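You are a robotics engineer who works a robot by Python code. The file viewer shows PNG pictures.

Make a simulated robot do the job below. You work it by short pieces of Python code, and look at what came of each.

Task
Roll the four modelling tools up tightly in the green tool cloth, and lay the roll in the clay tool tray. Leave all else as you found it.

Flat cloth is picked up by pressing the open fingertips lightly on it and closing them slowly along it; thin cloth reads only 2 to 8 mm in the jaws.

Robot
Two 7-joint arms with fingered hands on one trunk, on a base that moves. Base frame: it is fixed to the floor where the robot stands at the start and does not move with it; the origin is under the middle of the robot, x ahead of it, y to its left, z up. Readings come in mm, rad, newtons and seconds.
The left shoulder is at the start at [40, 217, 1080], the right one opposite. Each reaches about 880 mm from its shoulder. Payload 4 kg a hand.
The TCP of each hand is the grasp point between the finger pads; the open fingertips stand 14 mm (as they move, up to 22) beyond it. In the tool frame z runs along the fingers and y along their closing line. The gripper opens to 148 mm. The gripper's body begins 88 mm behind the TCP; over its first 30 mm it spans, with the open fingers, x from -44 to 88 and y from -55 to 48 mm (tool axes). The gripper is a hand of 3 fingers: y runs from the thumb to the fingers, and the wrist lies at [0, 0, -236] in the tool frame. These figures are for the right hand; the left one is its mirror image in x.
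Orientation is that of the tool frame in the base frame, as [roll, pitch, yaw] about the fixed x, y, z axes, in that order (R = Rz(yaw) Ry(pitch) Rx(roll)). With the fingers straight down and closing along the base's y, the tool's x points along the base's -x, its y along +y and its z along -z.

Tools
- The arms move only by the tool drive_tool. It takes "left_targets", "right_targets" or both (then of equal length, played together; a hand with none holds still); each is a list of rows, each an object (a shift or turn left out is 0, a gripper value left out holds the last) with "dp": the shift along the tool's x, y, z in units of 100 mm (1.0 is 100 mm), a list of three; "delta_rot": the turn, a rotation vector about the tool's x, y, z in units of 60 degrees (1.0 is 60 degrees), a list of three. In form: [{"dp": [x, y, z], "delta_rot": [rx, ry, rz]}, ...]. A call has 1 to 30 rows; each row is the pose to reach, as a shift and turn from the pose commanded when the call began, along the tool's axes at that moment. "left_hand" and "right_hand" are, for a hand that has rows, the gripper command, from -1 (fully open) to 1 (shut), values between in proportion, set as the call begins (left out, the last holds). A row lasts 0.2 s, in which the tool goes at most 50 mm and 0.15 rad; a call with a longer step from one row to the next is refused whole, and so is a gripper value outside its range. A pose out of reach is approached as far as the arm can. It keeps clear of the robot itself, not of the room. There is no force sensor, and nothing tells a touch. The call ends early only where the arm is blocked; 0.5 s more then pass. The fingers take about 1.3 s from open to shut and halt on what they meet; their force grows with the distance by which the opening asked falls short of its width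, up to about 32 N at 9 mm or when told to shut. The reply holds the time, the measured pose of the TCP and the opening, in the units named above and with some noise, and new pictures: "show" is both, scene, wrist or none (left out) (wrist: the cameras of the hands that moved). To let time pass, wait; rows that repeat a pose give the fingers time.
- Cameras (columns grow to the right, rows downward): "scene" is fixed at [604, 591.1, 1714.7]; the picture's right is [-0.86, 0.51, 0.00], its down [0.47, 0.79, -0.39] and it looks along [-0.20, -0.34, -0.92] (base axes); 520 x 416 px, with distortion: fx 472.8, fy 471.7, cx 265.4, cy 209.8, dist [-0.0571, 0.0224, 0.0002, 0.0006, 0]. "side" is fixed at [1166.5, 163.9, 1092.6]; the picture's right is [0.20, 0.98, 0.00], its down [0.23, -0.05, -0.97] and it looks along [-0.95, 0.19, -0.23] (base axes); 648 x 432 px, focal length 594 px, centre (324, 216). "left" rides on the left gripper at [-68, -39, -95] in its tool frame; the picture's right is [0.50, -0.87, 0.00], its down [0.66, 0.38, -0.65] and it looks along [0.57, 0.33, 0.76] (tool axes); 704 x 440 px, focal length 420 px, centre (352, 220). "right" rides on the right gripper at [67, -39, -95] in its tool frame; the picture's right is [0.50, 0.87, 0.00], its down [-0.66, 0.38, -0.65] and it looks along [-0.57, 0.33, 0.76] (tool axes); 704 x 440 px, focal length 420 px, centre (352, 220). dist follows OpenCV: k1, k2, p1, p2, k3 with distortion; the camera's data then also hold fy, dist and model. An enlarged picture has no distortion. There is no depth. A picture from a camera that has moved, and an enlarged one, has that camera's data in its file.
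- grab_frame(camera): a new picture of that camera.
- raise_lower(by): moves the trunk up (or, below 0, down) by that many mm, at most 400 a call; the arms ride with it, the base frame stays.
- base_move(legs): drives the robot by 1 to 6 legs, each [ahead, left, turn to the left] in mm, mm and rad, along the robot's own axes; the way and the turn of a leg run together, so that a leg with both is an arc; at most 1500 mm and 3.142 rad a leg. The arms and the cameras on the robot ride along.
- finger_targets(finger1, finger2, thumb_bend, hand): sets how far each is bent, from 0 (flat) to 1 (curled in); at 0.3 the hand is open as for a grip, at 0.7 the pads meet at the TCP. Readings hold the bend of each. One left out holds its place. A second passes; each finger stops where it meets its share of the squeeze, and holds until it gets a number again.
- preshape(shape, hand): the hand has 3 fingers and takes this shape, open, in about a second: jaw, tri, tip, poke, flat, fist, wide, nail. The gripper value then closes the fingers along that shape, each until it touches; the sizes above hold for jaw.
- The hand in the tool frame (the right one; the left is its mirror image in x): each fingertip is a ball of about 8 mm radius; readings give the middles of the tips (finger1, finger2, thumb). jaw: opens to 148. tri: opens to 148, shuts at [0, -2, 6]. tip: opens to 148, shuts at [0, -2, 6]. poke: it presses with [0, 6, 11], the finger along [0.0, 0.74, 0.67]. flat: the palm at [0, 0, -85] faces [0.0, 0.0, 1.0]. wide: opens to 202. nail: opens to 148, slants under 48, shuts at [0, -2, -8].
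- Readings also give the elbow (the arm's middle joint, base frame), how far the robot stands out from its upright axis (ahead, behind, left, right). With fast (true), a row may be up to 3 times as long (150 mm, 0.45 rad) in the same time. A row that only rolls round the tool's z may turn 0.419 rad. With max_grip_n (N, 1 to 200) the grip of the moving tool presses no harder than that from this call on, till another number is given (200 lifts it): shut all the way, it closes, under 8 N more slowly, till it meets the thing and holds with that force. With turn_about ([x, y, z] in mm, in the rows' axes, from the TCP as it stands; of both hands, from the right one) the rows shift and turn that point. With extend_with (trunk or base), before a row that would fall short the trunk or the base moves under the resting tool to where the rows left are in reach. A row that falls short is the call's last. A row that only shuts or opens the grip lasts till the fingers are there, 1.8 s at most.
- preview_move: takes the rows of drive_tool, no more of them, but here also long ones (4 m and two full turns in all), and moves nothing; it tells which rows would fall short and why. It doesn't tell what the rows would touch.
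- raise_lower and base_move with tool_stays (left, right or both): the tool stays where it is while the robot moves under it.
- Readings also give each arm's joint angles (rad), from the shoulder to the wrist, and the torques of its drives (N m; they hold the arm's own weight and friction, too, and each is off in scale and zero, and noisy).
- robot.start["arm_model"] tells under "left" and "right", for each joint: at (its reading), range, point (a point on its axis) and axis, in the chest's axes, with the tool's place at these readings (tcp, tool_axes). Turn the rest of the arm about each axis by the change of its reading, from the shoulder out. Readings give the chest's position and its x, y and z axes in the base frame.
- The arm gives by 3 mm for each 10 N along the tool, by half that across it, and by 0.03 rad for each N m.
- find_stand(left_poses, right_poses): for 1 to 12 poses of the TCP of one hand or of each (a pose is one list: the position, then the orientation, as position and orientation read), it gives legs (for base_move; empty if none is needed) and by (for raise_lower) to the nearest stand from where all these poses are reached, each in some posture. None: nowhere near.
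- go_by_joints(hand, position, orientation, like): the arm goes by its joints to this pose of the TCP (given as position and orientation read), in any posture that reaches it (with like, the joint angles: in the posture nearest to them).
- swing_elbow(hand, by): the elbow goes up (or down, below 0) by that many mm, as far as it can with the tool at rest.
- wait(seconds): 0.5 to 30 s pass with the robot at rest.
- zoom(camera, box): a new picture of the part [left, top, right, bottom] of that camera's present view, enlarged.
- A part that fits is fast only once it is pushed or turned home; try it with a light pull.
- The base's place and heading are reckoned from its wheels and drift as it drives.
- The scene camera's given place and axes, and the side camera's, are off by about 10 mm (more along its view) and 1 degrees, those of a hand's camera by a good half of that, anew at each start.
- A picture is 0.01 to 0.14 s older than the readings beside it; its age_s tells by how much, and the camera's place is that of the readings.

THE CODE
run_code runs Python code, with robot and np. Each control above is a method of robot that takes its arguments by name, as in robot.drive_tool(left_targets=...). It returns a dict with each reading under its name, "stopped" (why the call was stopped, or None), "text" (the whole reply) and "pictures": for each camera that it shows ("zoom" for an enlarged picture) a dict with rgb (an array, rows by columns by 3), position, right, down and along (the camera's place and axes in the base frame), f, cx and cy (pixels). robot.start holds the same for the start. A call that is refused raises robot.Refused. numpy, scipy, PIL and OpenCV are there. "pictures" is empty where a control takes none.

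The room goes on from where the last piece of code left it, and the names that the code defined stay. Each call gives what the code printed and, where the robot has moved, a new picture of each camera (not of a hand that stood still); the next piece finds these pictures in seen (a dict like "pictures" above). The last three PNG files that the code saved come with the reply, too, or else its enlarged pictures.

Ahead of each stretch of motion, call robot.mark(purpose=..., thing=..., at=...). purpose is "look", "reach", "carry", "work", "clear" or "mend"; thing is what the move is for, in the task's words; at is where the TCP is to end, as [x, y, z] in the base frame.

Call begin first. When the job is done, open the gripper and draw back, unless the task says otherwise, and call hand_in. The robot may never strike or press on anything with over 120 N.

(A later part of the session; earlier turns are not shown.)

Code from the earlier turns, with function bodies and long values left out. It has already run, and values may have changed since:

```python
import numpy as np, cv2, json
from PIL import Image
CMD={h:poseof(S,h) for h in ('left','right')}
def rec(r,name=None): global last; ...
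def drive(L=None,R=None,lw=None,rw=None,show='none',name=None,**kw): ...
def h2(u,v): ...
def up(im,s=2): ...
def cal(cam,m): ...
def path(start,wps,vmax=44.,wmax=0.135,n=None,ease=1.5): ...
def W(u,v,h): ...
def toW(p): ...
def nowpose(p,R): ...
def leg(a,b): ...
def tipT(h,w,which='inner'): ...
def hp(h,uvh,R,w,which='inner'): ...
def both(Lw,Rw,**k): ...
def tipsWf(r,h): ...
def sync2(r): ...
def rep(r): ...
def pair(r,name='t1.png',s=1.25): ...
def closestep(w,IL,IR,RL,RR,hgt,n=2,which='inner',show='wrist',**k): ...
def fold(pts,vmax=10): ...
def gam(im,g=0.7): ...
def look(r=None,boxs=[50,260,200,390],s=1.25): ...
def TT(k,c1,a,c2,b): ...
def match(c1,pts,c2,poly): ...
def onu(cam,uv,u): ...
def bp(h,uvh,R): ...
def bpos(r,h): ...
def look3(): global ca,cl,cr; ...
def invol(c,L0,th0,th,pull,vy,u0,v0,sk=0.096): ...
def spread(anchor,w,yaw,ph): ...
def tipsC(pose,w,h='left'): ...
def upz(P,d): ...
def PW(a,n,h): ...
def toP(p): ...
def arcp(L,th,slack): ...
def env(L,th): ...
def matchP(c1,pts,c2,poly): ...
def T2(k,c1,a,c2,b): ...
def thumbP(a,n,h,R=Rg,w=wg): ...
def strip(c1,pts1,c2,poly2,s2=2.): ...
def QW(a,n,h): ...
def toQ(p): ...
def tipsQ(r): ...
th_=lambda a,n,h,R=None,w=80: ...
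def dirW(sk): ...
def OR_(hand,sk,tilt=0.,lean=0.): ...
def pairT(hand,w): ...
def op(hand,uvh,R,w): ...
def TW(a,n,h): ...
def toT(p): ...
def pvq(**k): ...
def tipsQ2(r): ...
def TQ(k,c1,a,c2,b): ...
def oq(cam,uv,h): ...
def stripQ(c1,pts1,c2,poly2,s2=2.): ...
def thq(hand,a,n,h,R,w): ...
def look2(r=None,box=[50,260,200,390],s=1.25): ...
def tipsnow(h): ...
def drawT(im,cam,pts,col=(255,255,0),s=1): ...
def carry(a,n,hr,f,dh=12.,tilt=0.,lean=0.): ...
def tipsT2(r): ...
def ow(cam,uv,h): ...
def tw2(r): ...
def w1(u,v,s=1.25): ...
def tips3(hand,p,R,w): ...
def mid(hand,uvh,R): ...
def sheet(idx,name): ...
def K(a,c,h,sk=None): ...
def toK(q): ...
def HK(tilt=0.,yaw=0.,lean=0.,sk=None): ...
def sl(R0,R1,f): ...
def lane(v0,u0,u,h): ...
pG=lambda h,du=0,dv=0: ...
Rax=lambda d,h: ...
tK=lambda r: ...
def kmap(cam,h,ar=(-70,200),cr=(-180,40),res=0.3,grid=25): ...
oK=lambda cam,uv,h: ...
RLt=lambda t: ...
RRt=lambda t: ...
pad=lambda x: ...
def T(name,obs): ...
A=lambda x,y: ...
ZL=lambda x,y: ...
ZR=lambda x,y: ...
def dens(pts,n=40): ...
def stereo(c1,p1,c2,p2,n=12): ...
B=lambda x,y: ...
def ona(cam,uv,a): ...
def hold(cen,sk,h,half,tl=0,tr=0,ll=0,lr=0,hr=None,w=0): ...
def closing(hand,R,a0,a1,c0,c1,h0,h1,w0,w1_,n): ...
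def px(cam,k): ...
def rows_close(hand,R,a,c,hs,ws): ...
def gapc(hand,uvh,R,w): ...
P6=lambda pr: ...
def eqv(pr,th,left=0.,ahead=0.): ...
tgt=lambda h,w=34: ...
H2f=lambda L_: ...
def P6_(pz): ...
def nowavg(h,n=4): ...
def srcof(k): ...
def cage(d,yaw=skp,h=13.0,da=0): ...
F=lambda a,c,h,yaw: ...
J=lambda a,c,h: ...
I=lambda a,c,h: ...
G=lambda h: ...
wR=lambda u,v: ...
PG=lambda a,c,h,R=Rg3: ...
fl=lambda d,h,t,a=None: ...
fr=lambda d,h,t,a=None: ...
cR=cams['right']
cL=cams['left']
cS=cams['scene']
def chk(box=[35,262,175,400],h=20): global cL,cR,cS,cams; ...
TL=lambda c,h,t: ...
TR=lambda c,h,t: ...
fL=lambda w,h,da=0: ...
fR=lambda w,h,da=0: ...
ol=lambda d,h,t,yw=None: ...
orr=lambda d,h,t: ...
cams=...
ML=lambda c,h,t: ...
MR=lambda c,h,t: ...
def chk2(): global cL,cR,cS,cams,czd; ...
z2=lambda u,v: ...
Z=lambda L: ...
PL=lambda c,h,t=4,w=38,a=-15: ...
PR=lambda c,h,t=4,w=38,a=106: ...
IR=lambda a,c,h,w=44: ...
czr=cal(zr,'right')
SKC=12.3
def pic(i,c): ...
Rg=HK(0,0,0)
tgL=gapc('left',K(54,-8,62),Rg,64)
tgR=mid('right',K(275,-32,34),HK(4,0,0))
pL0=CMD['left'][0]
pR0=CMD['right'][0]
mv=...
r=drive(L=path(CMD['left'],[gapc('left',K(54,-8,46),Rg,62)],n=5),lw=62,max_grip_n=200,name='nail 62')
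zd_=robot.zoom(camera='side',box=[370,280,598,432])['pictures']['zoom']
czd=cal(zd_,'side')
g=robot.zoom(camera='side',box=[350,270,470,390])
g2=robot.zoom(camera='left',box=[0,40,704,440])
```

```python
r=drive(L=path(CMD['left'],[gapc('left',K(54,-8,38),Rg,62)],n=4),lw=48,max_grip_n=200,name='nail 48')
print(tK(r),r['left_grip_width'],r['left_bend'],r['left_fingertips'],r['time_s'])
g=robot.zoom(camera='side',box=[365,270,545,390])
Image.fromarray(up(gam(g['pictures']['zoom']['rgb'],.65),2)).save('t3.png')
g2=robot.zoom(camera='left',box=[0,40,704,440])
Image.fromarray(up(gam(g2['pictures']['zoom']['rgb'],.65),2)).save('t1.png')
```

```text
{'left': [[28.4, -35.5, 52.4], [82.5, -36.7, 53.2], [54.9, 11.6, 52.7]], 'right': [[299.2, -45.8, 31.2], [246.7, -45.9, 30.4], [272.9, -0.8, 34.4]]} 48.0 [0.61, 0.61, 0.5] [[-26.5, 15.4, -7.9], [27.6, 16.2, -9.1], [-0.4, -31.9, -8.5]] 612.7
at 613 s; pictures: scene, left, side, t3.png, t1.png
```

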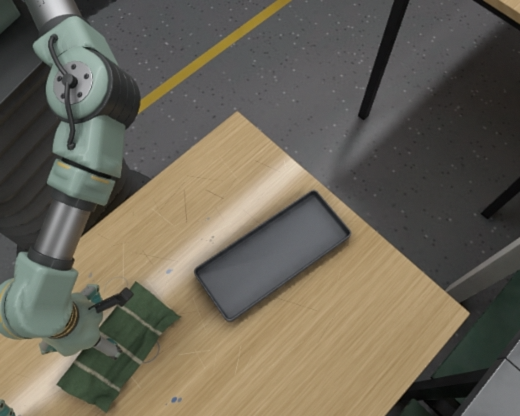

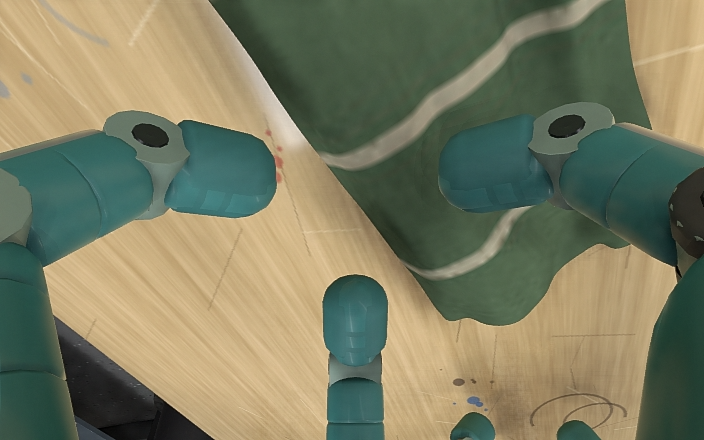

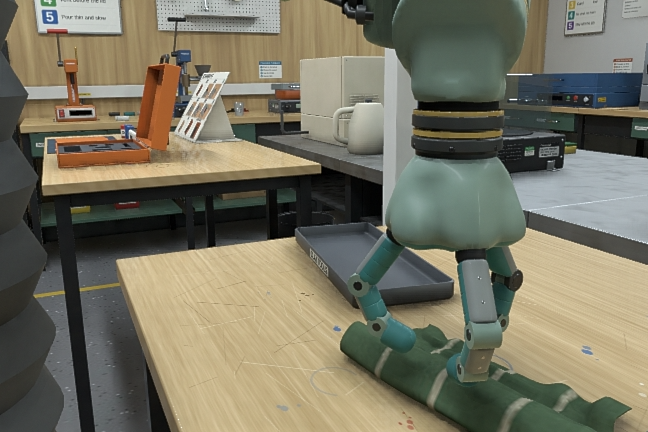

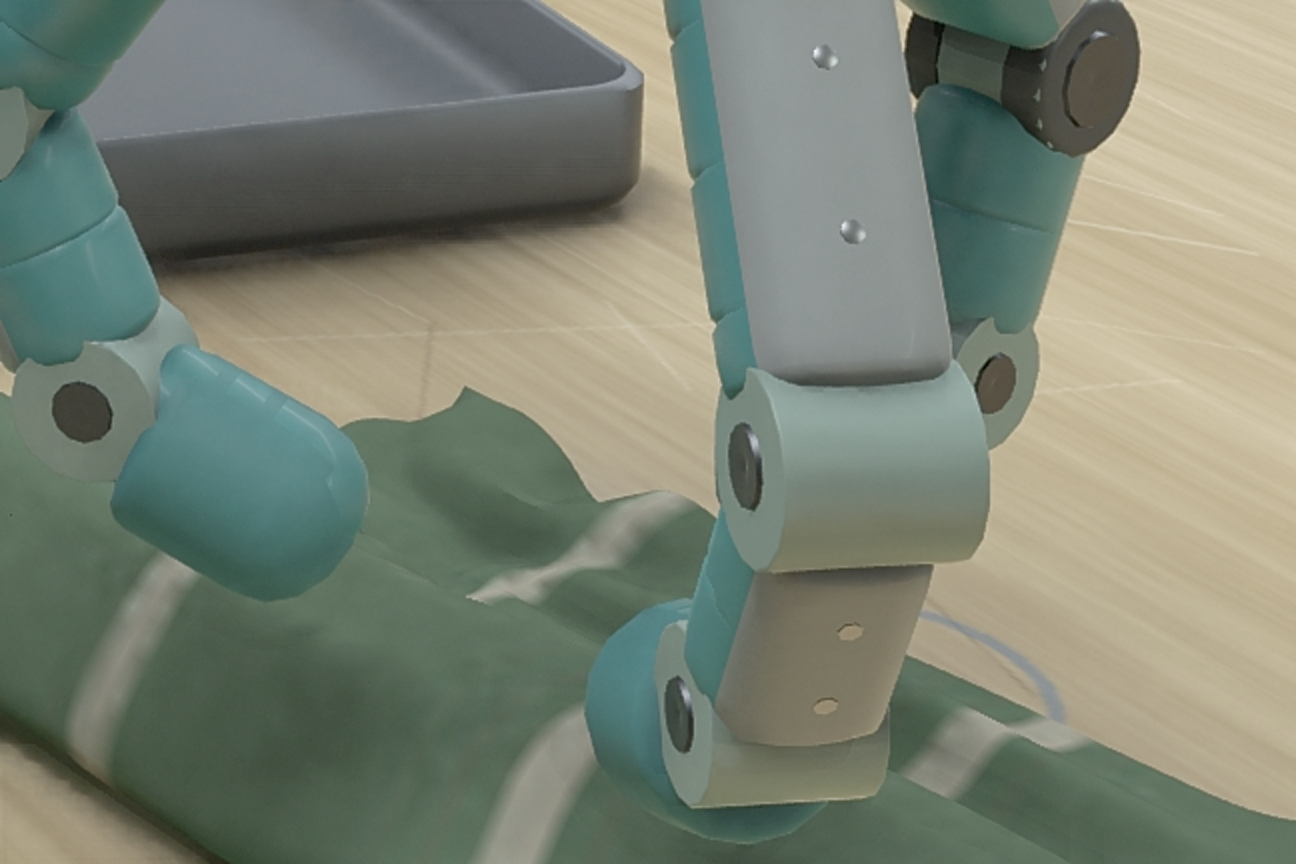

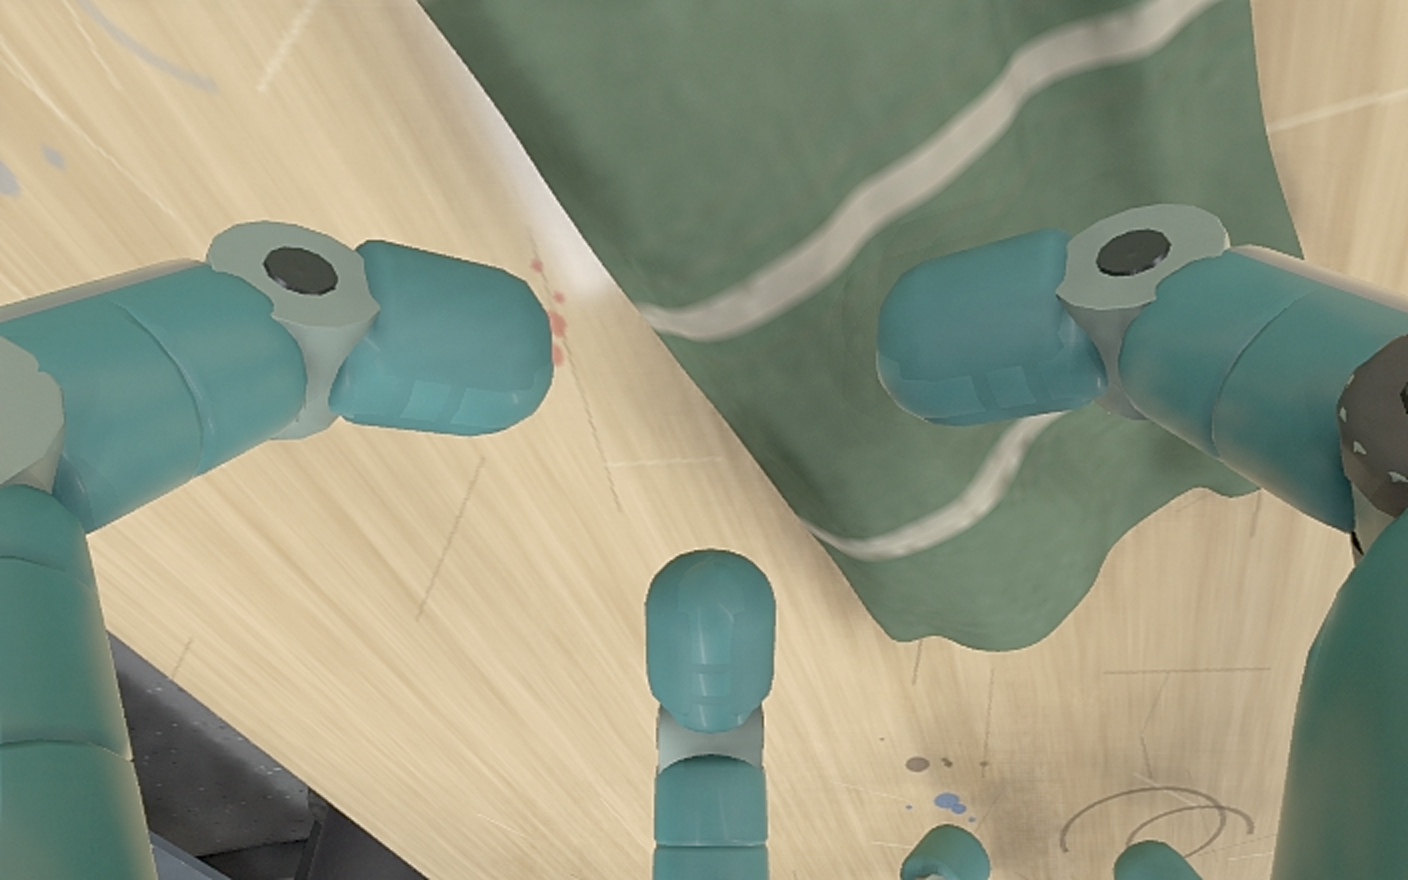

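```python
r=rec(robot.finger_targets(finger1=0.55,finger2=0.55,thumb_bend=0.485,hand='left'),'wall and thumb')
print(tK(r),r['left_grip_width'],r['left_bend'],r['left_fingertips'],r['left_shape'],r['time_s'])
FT=np.array(r['left_fingertips']); wall=(FT[0]+FT[1])/2
def WP_(a,c,h,R=Rg): return (W(*K(a,c,h))-R.apply(wall),R)
mv=dict(L=path(CMD['left'],[WP_(54,-43.5,28),WP_(54,-43.5,14)],vmax=6))
pvq(**mv)
r=drive(**mv,max_grip_n=6,name='astride 3')
print(tK(r),r['left_grip_width'],r['left_bend'],r['left_fingertips'],r['time_s'])
def chk3():
    global cams,cR,cL,cS,czd,czr
    cL=cal(robot.grab_frame(camera='left')['pictures']['left'],'left')
    zr=robot.zoom(camera='right',box=[90,250,330,440])['pictures']['zoom']; czr=cal(zr,'right')
    Image.fromarray(np.hstack([up(gam(cL['rgb'],.7),1.25),up(gam(zr['rgb'],.5),1.25)])).save('t1.png')
    a=robot.zoom(camera='scene',box=[40,270,200,416])['pictures']['zoom']; cS=cal(a,'scene')
    Image.fromarray(up(gam(a['rgb'],.8),2)).save('t2.png')
    zd_=robot.zoom(camera='side',box=[335,280,605,432])['pictures']['zoom']; czd=cal(zd_,'side')
    Image.fromarray(up(gam(zd_['rgb'],.65),2)).save('t3.png')
chk3()
```

```text
{'left': [[24.5, -38.3, 38.2], [85.7, -38.9, 38.3], [55.5, 25.8, 39.0]], 'right': [[299.2, -45.8, 31.2], [246.7, -45.9, 30.4], [272.9, -0.8, 34.4]]} 55.6 [0.55, 0.55, 0.48] [[-30.3, 18.0, 6.3], [30.9, 18.2, 5.8], [0.2, -46.3, 5.2]] fingers 614.1
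{'left': [[24.4, -43.3, 14.1], [85.6, -43.9, 14.2], [54.4, 22.7, 14.9]], 'right': [[299.0, -45.7, 31.1], [246.5, -45.8, 30.3], [272.7, -0.7, 34.3]]} 58.2 [0.55, 0.55, 0.48] [[-30.3, 18.0, 6.3], [30.9, 18.2, 5.8], [-0.8, -48.2, 5.2]] 615.7
at 616 s; pictures: scene, left, side, t1.png, t2.png, t3.png
```

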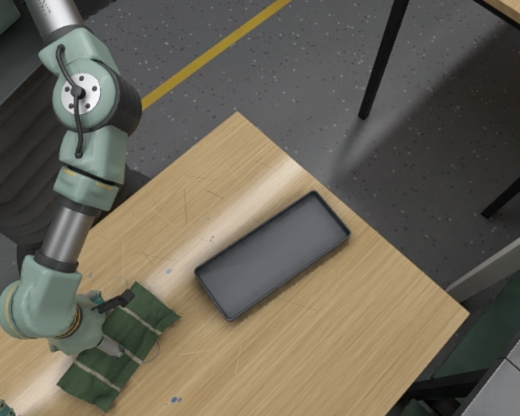

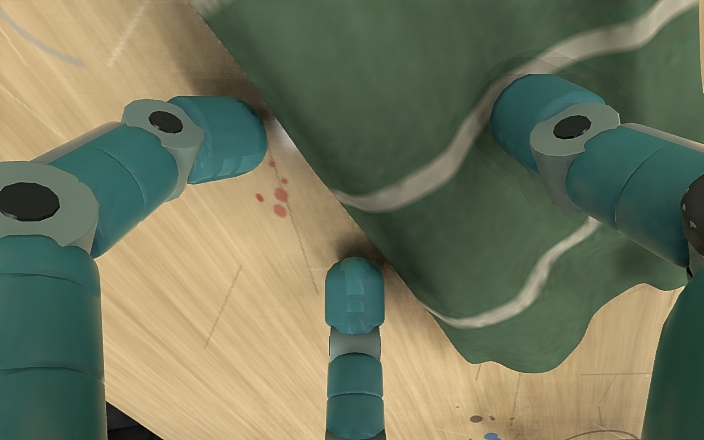

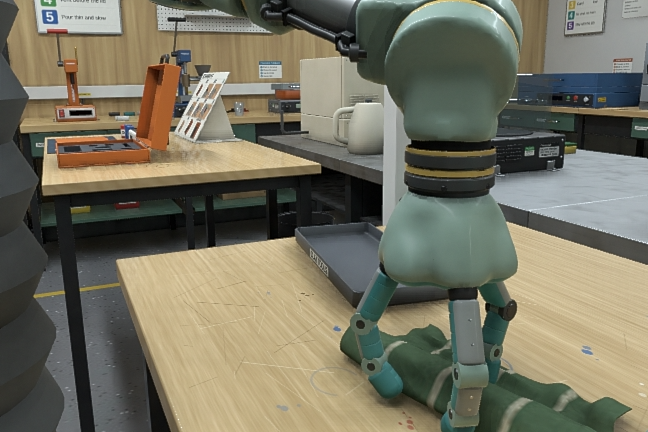

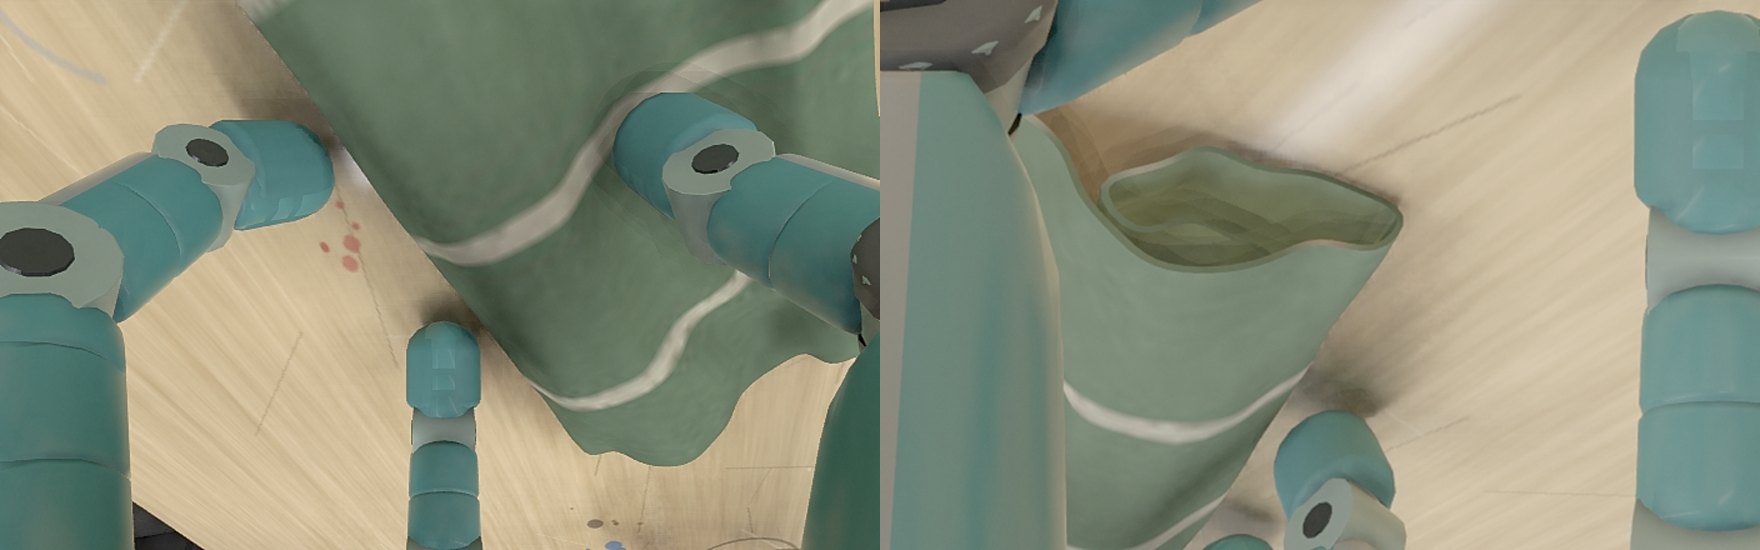

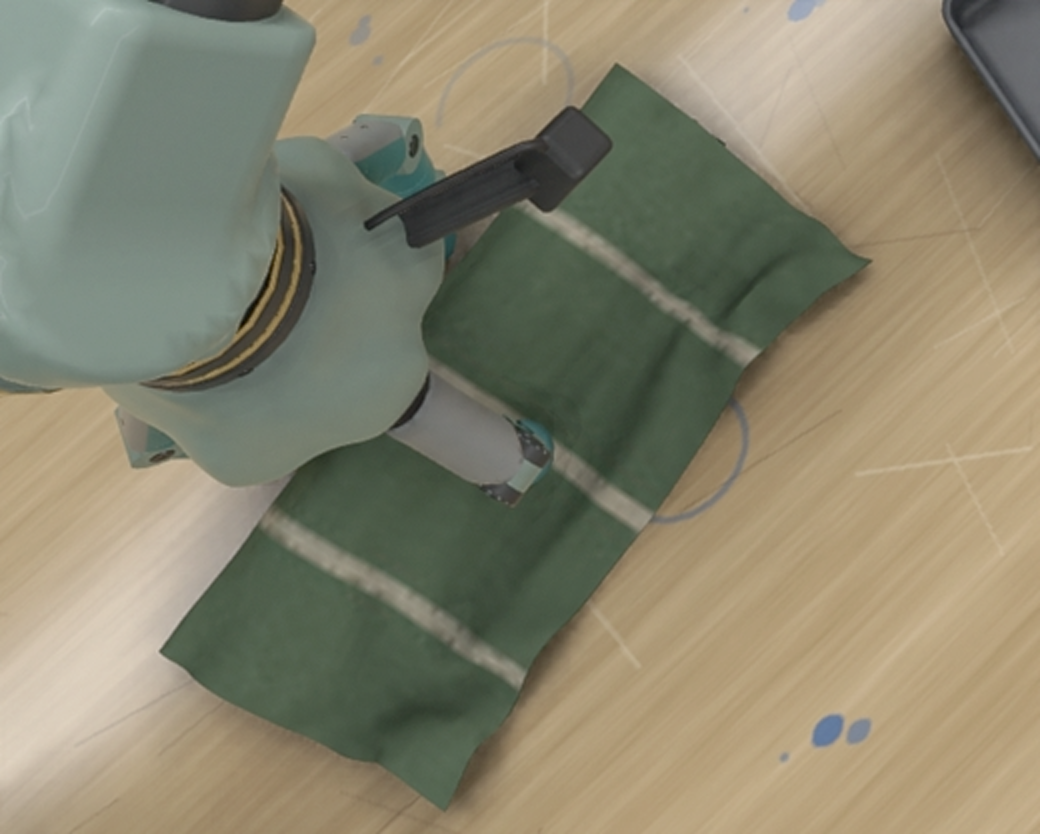

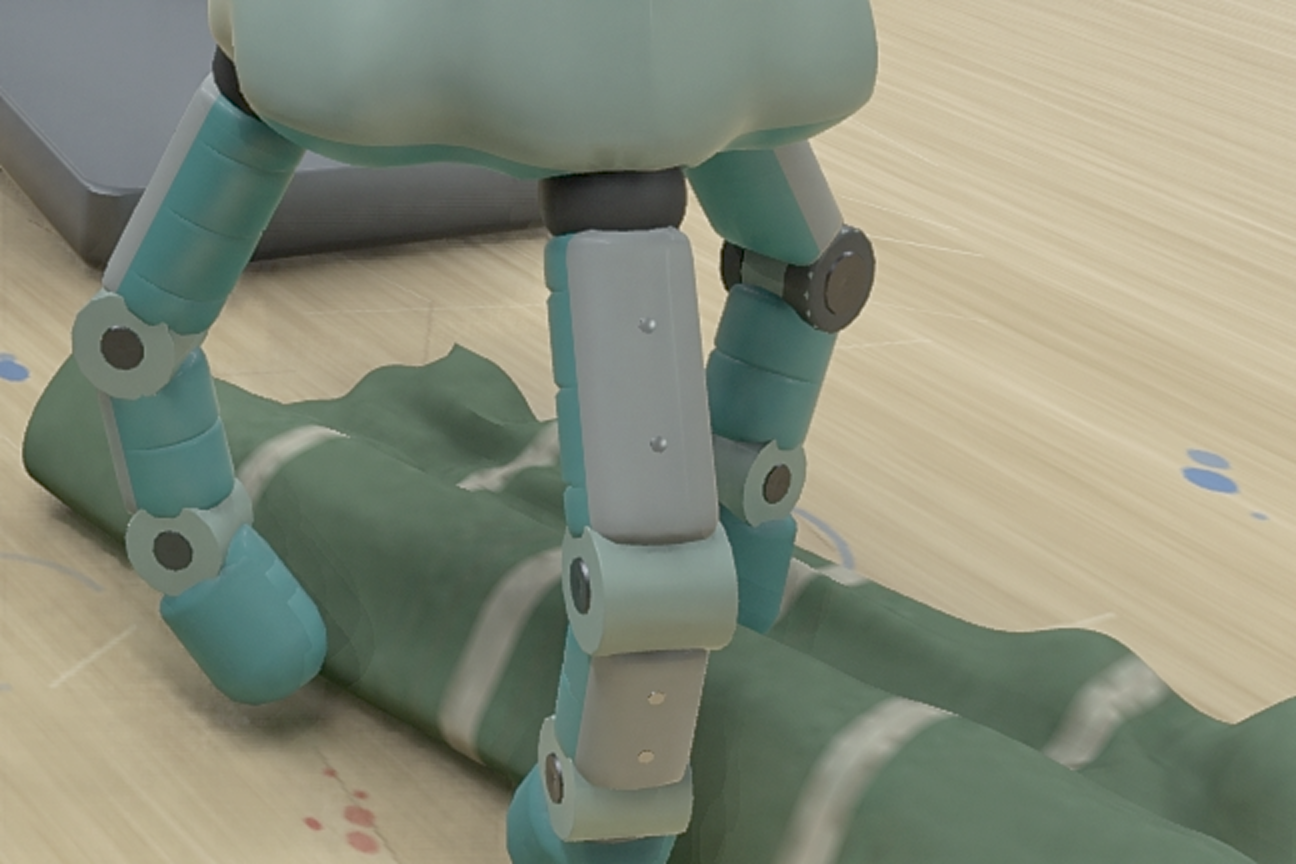

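```python
def st3(r):
    t=np.array(tK(r)['left']); g=t[2,1]-t[:2,1].mean()-16
    print(t.tolist(),'gap %.1f'%g,r['left_bend'],r['left_fingertips'],np.round(r['left_joint torques'],2).tolist(),'tcp h %.1f cmd %.1f'%(toW(np.array(r['left_position']))[2],toW(CMD['left'][0])[2]),r['time_s'])
st3(r)
r=drive(L=path(CMD['left'],[WP_(54,-41,8.6)],n=3),max_grip_n=6,name='tips down 3'); st3(r)
r=rec(robot.finger_targets(thumb_bend=0.74,hand='left'),'thumb close'); st3(r)
print(r['text'][:300])
chk3()
```

```text
[[24.4, -43.3, 14.1], [85.6, -43.9, 14.2], [54.4, 22.7, 14.9]] gap 50.3 [0.55, 0.55, 0.48] [[-30.3, 18.0, 6.3], [30.9, 18.2, 5.8], [-0.8, -48.2, 5.2]] [16.38, -3.56, 4.51, -0.39, -0.17, 0.16, -0.09] tcp h 20.2 cmd 20.0 615.7
[[23.1, -42.0, 10.5], [84.3, -42.7, 10.7], [53.1, 24.0, 11.4]] gap 50.3 [0.55, 0.55, 0.48] [[-30.3, 18.0, 6.3], [30.9, 18.2, 5.8], [-0.8, -48.2, 5.2]] [15.04, -2.58, 3.85, 0.03, -0.17, 0.16, -0.06] tcp h 16.7 cmd 14.6 616.9
[[23.6, -38.0, 11.8], [84.0, -38.0, 11.4], [53.8, 22.3, 10.2]] gap 44.3 [0.55, 0.55, 0.56] [[-30.3, 18.0, 6.3], [30.1, 17.6, 6.3], [-0.4, -42.5, 8.3]] [12.67, -3.61, 2.84, 1.14, 0.54, 0.28, -0.02] tcp h 18.1 cmd 14.6 618.3
time_s: 618.3
left_position: [782.5, 341.6, 867.3]
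left_orientation: [-3.132, 0.006, 0.421]
left_grip_width: 52.6
left_shape: fingers
left_bend: [0.55, 0.55, 0.56]
left_fingertips: [[-30.3, 18.0, 6.3], [30.1, 17.6, 6.3], [-0.4, -42.5, 8.3]]
left_joint angles: [1.351, -0.4, -1.932, 0.977, -2.026, 1.4
at 618 s; pictures: scene, left, side, t1.png, t2.png, t3.png
```

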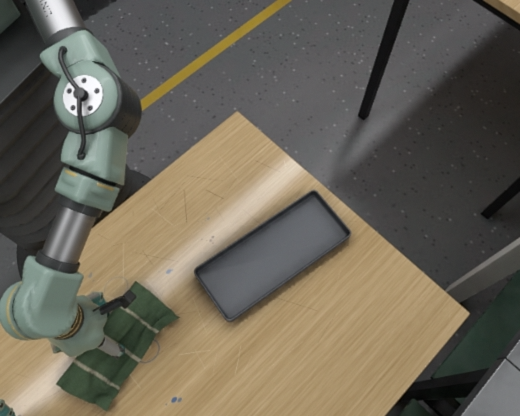

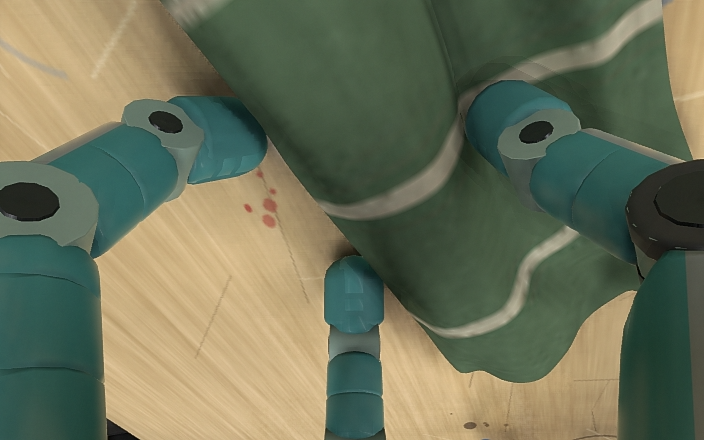

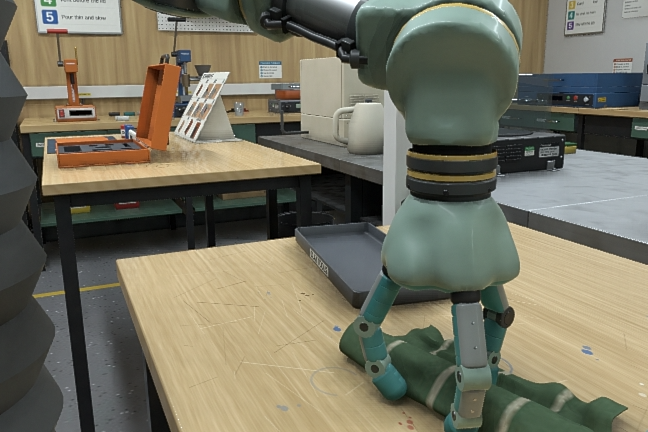

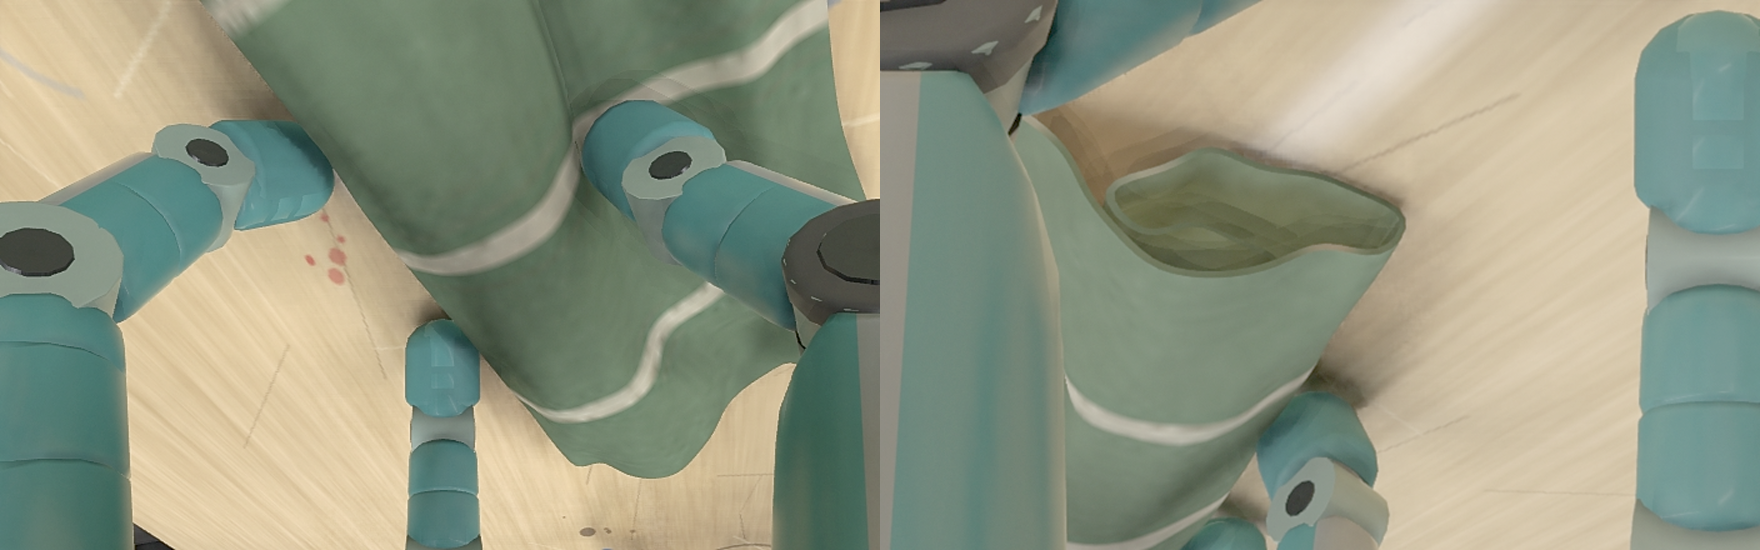

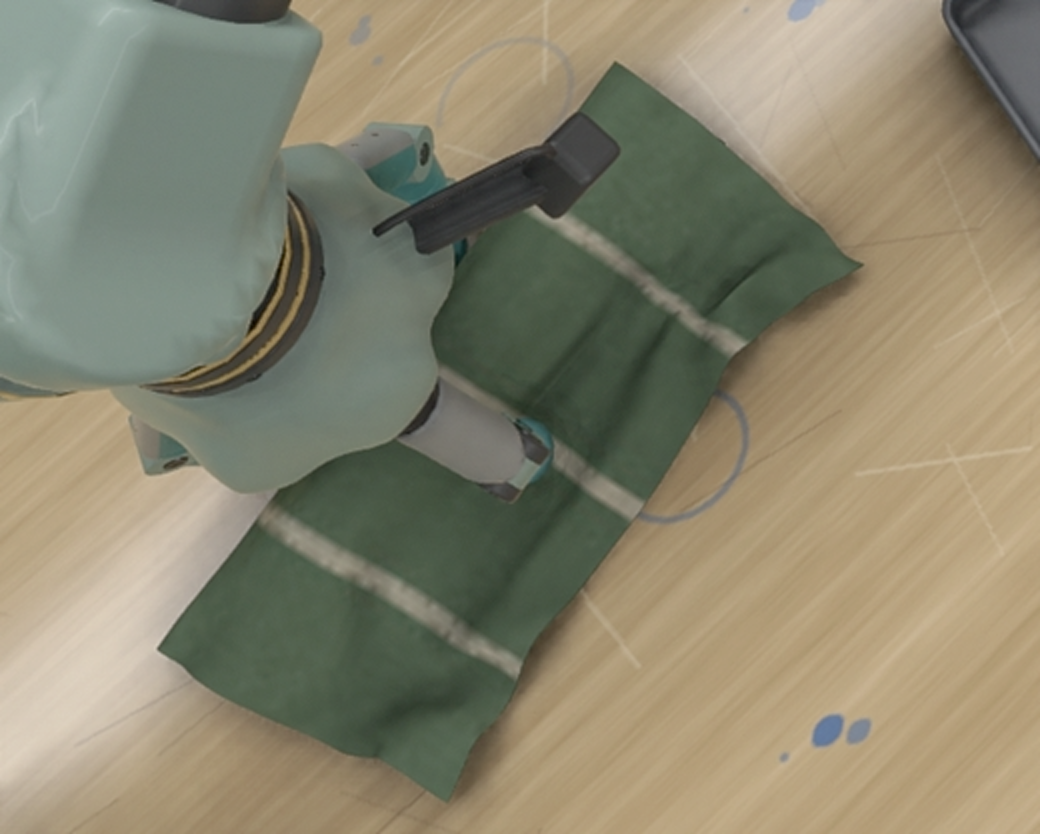

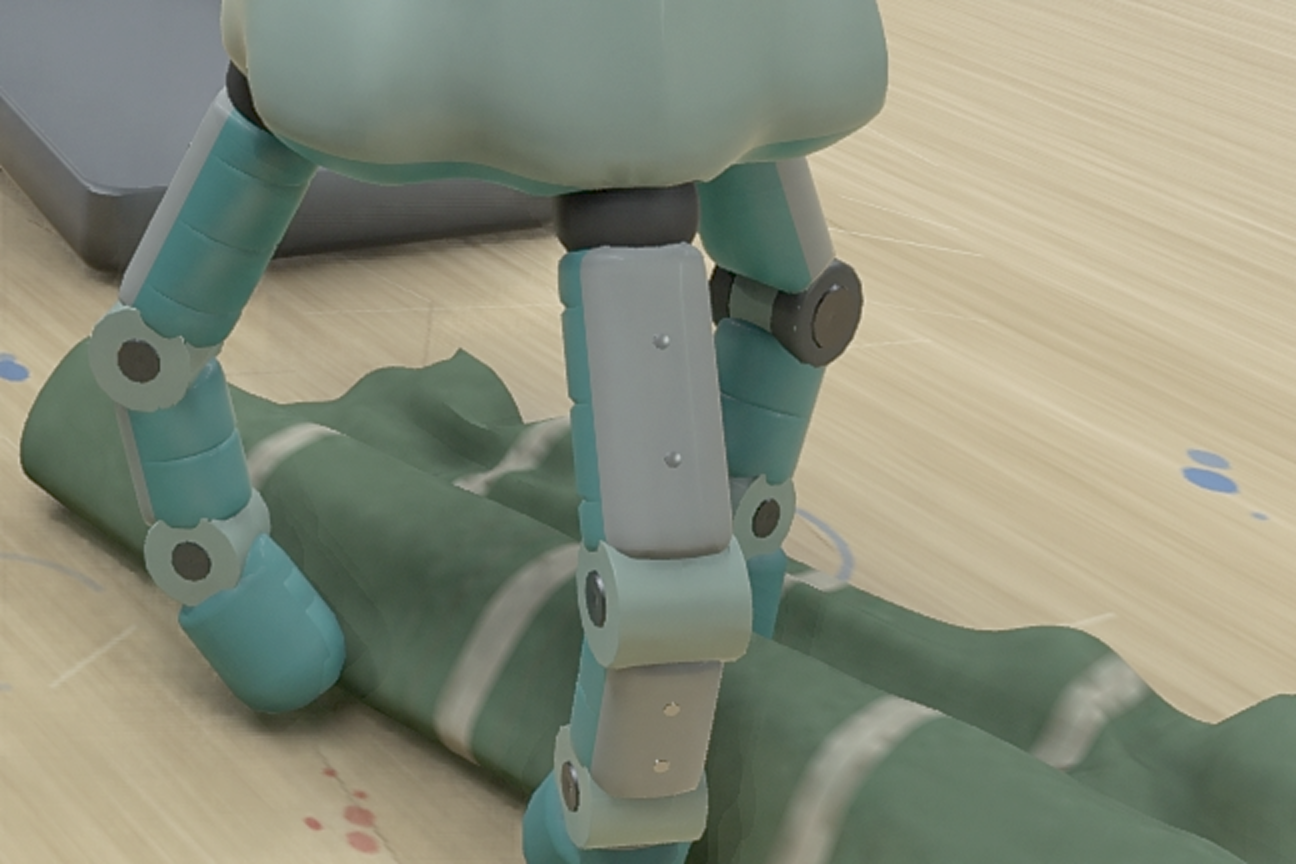

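```python
R2_=HK(2,0,0)
r=drive(L=path(CMD['left'],[WP_(54,-39.5,10.0,R2_)],n=3),name='ease thumb'); st3(r)
chk3()
```

```text
[[20.1, -40.9, 10.7], [82.4, -41.3, 11.2], [52.5, 11.5, 10.7]] gap 36.6 [0.54, 0.54, 0.61] [[-31.5, 20.1, 6.7], [30.8, 19.9, 6.0], [0.4, -32.5, 8.6]] [14.26, -3.52, 3.71, -0.07, -0.02, 0.11, -0.07] tcp h 18.1 cmd 16.7 620.0
at 621 s; pictures: scene, left, side, t1.png, t2.png, t3.png
```

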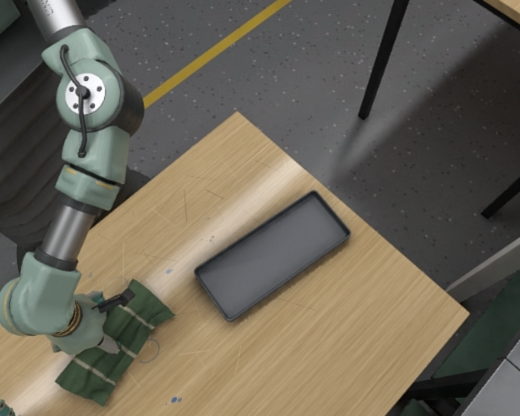

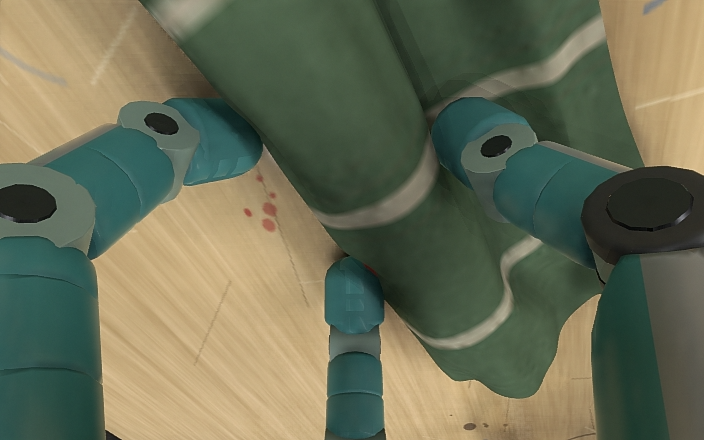

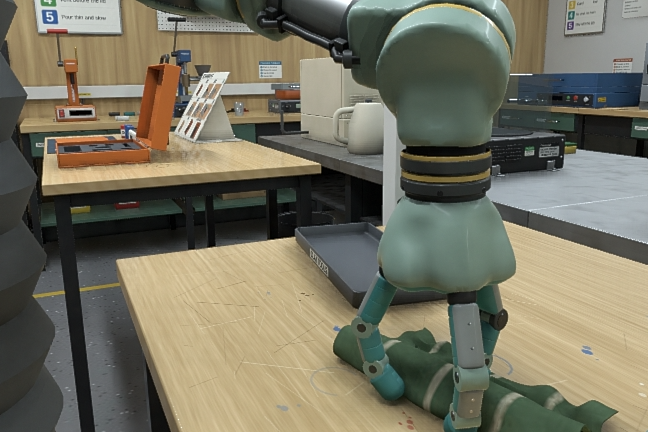

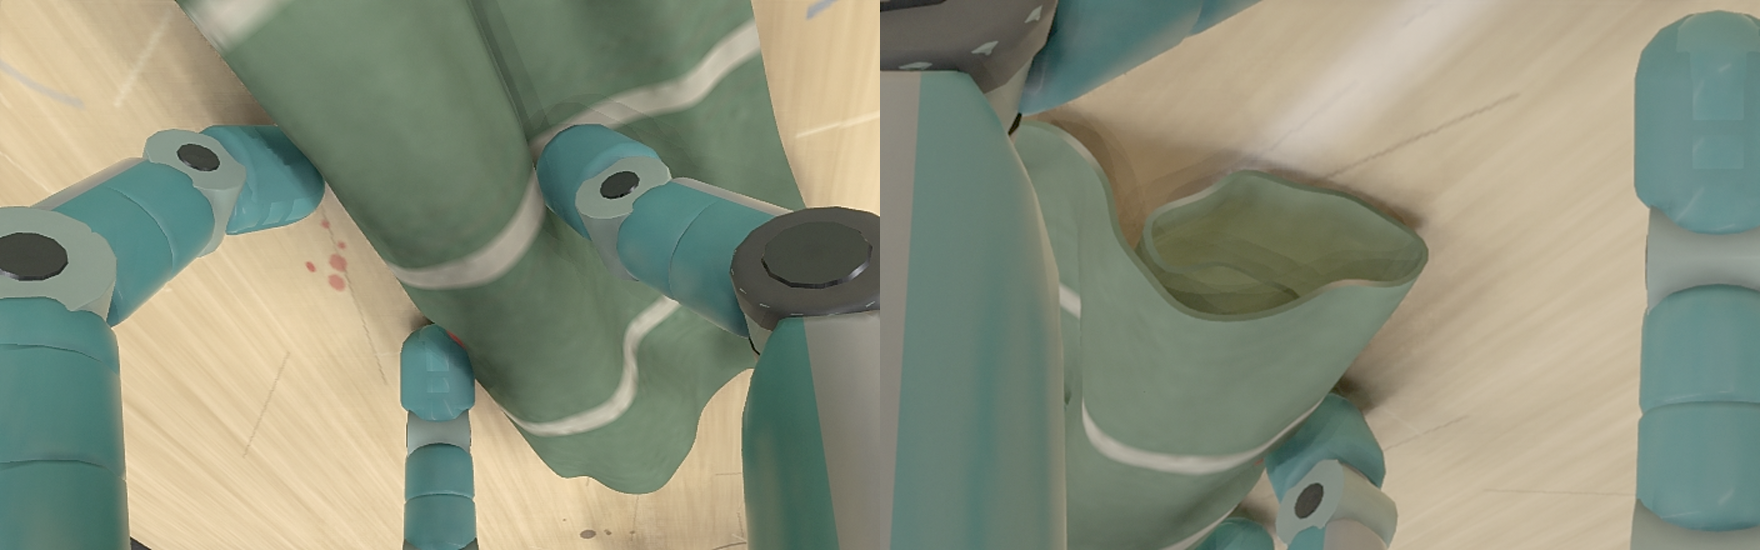

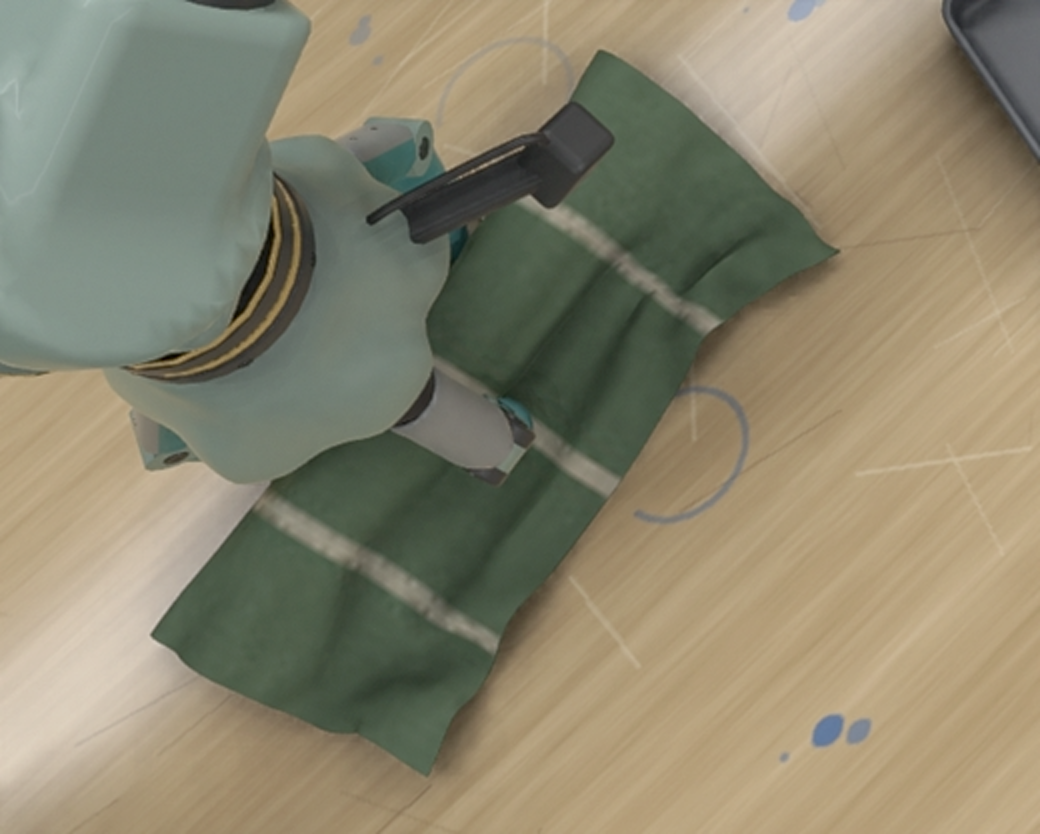

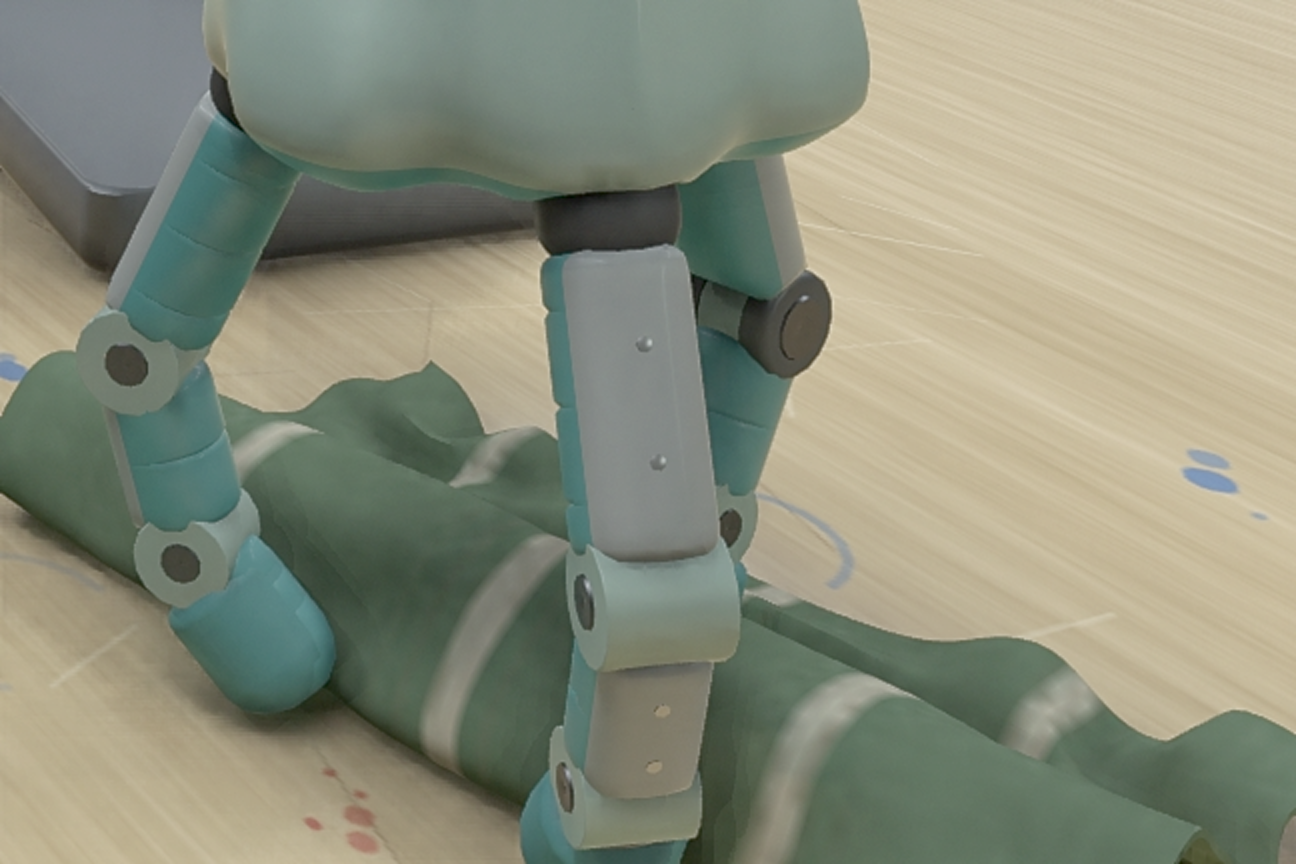

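```python
zl=robot.zoom(camera='left',box=[280,200,440,300])['pictures']['zoom']; czl=cal(zl,'left')
Image.fromarray(up(gam(zl['rgb'],.55),2)).save('t1.png')
zr=robot.zoom(camera='right',box=[120,290,280,440])['pictures']['zoom']; czr=cal(zr,'right')
Image.fromarray(up(gam(zr['rgb'],.45),2)).save('t2.png')
print(r['text'][:900])
```

```text
time_s: 620.0
left_position: [781.0, 339.7, 867.3]
left_orientation: [-3.103, 0.004, 0.418]
left_grip_width: 45.8
left_shape: fingers
left_bend: [0.54, 0.54, 0.61]
left_fingertips: [[-31.5, 20.1, 6.7], [30.8, 19.9, 6.0], [0.4, -32.5, 8.6]]
left_joint angles: [1.358, -0.389, -1.939, 1.023, -2.053, 1.445, 1.019]
left_joint torques: [14.26, -3.52, 3.71, -0.07, -0.02, 0.11, -0.07]
left_elbow: [581.2, 162.8, 1201.2]
right_position: [986.3, 422.0, 887.3]
right_orientation: [-3.073, 0.001, 0.434]
right_grip_width: 42.1
right_shape: jaw
right_bend: [0.58, 0.58, 0.59]
right_fingertips: [[26.2, 14.9, 5.7], [-26.3, 14.7, 6.6], [0.2, -30.4, 5.7]]
right_joint angles: [0.442, 1.107, -0.585, 1.862, 1.698, -1.864, -2.016]
right_joint torques: [10.24, 11.35, 6.13, 2.63, -0.02, 0.13, 0.05]
right_elbow: [1208.1, 220.7, 1130.1]
left joints allow a turn about the tool's z of: [4.014, -2.269]
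trunk travel lef
at 623 s; pictures: t1.png, t2.png
```

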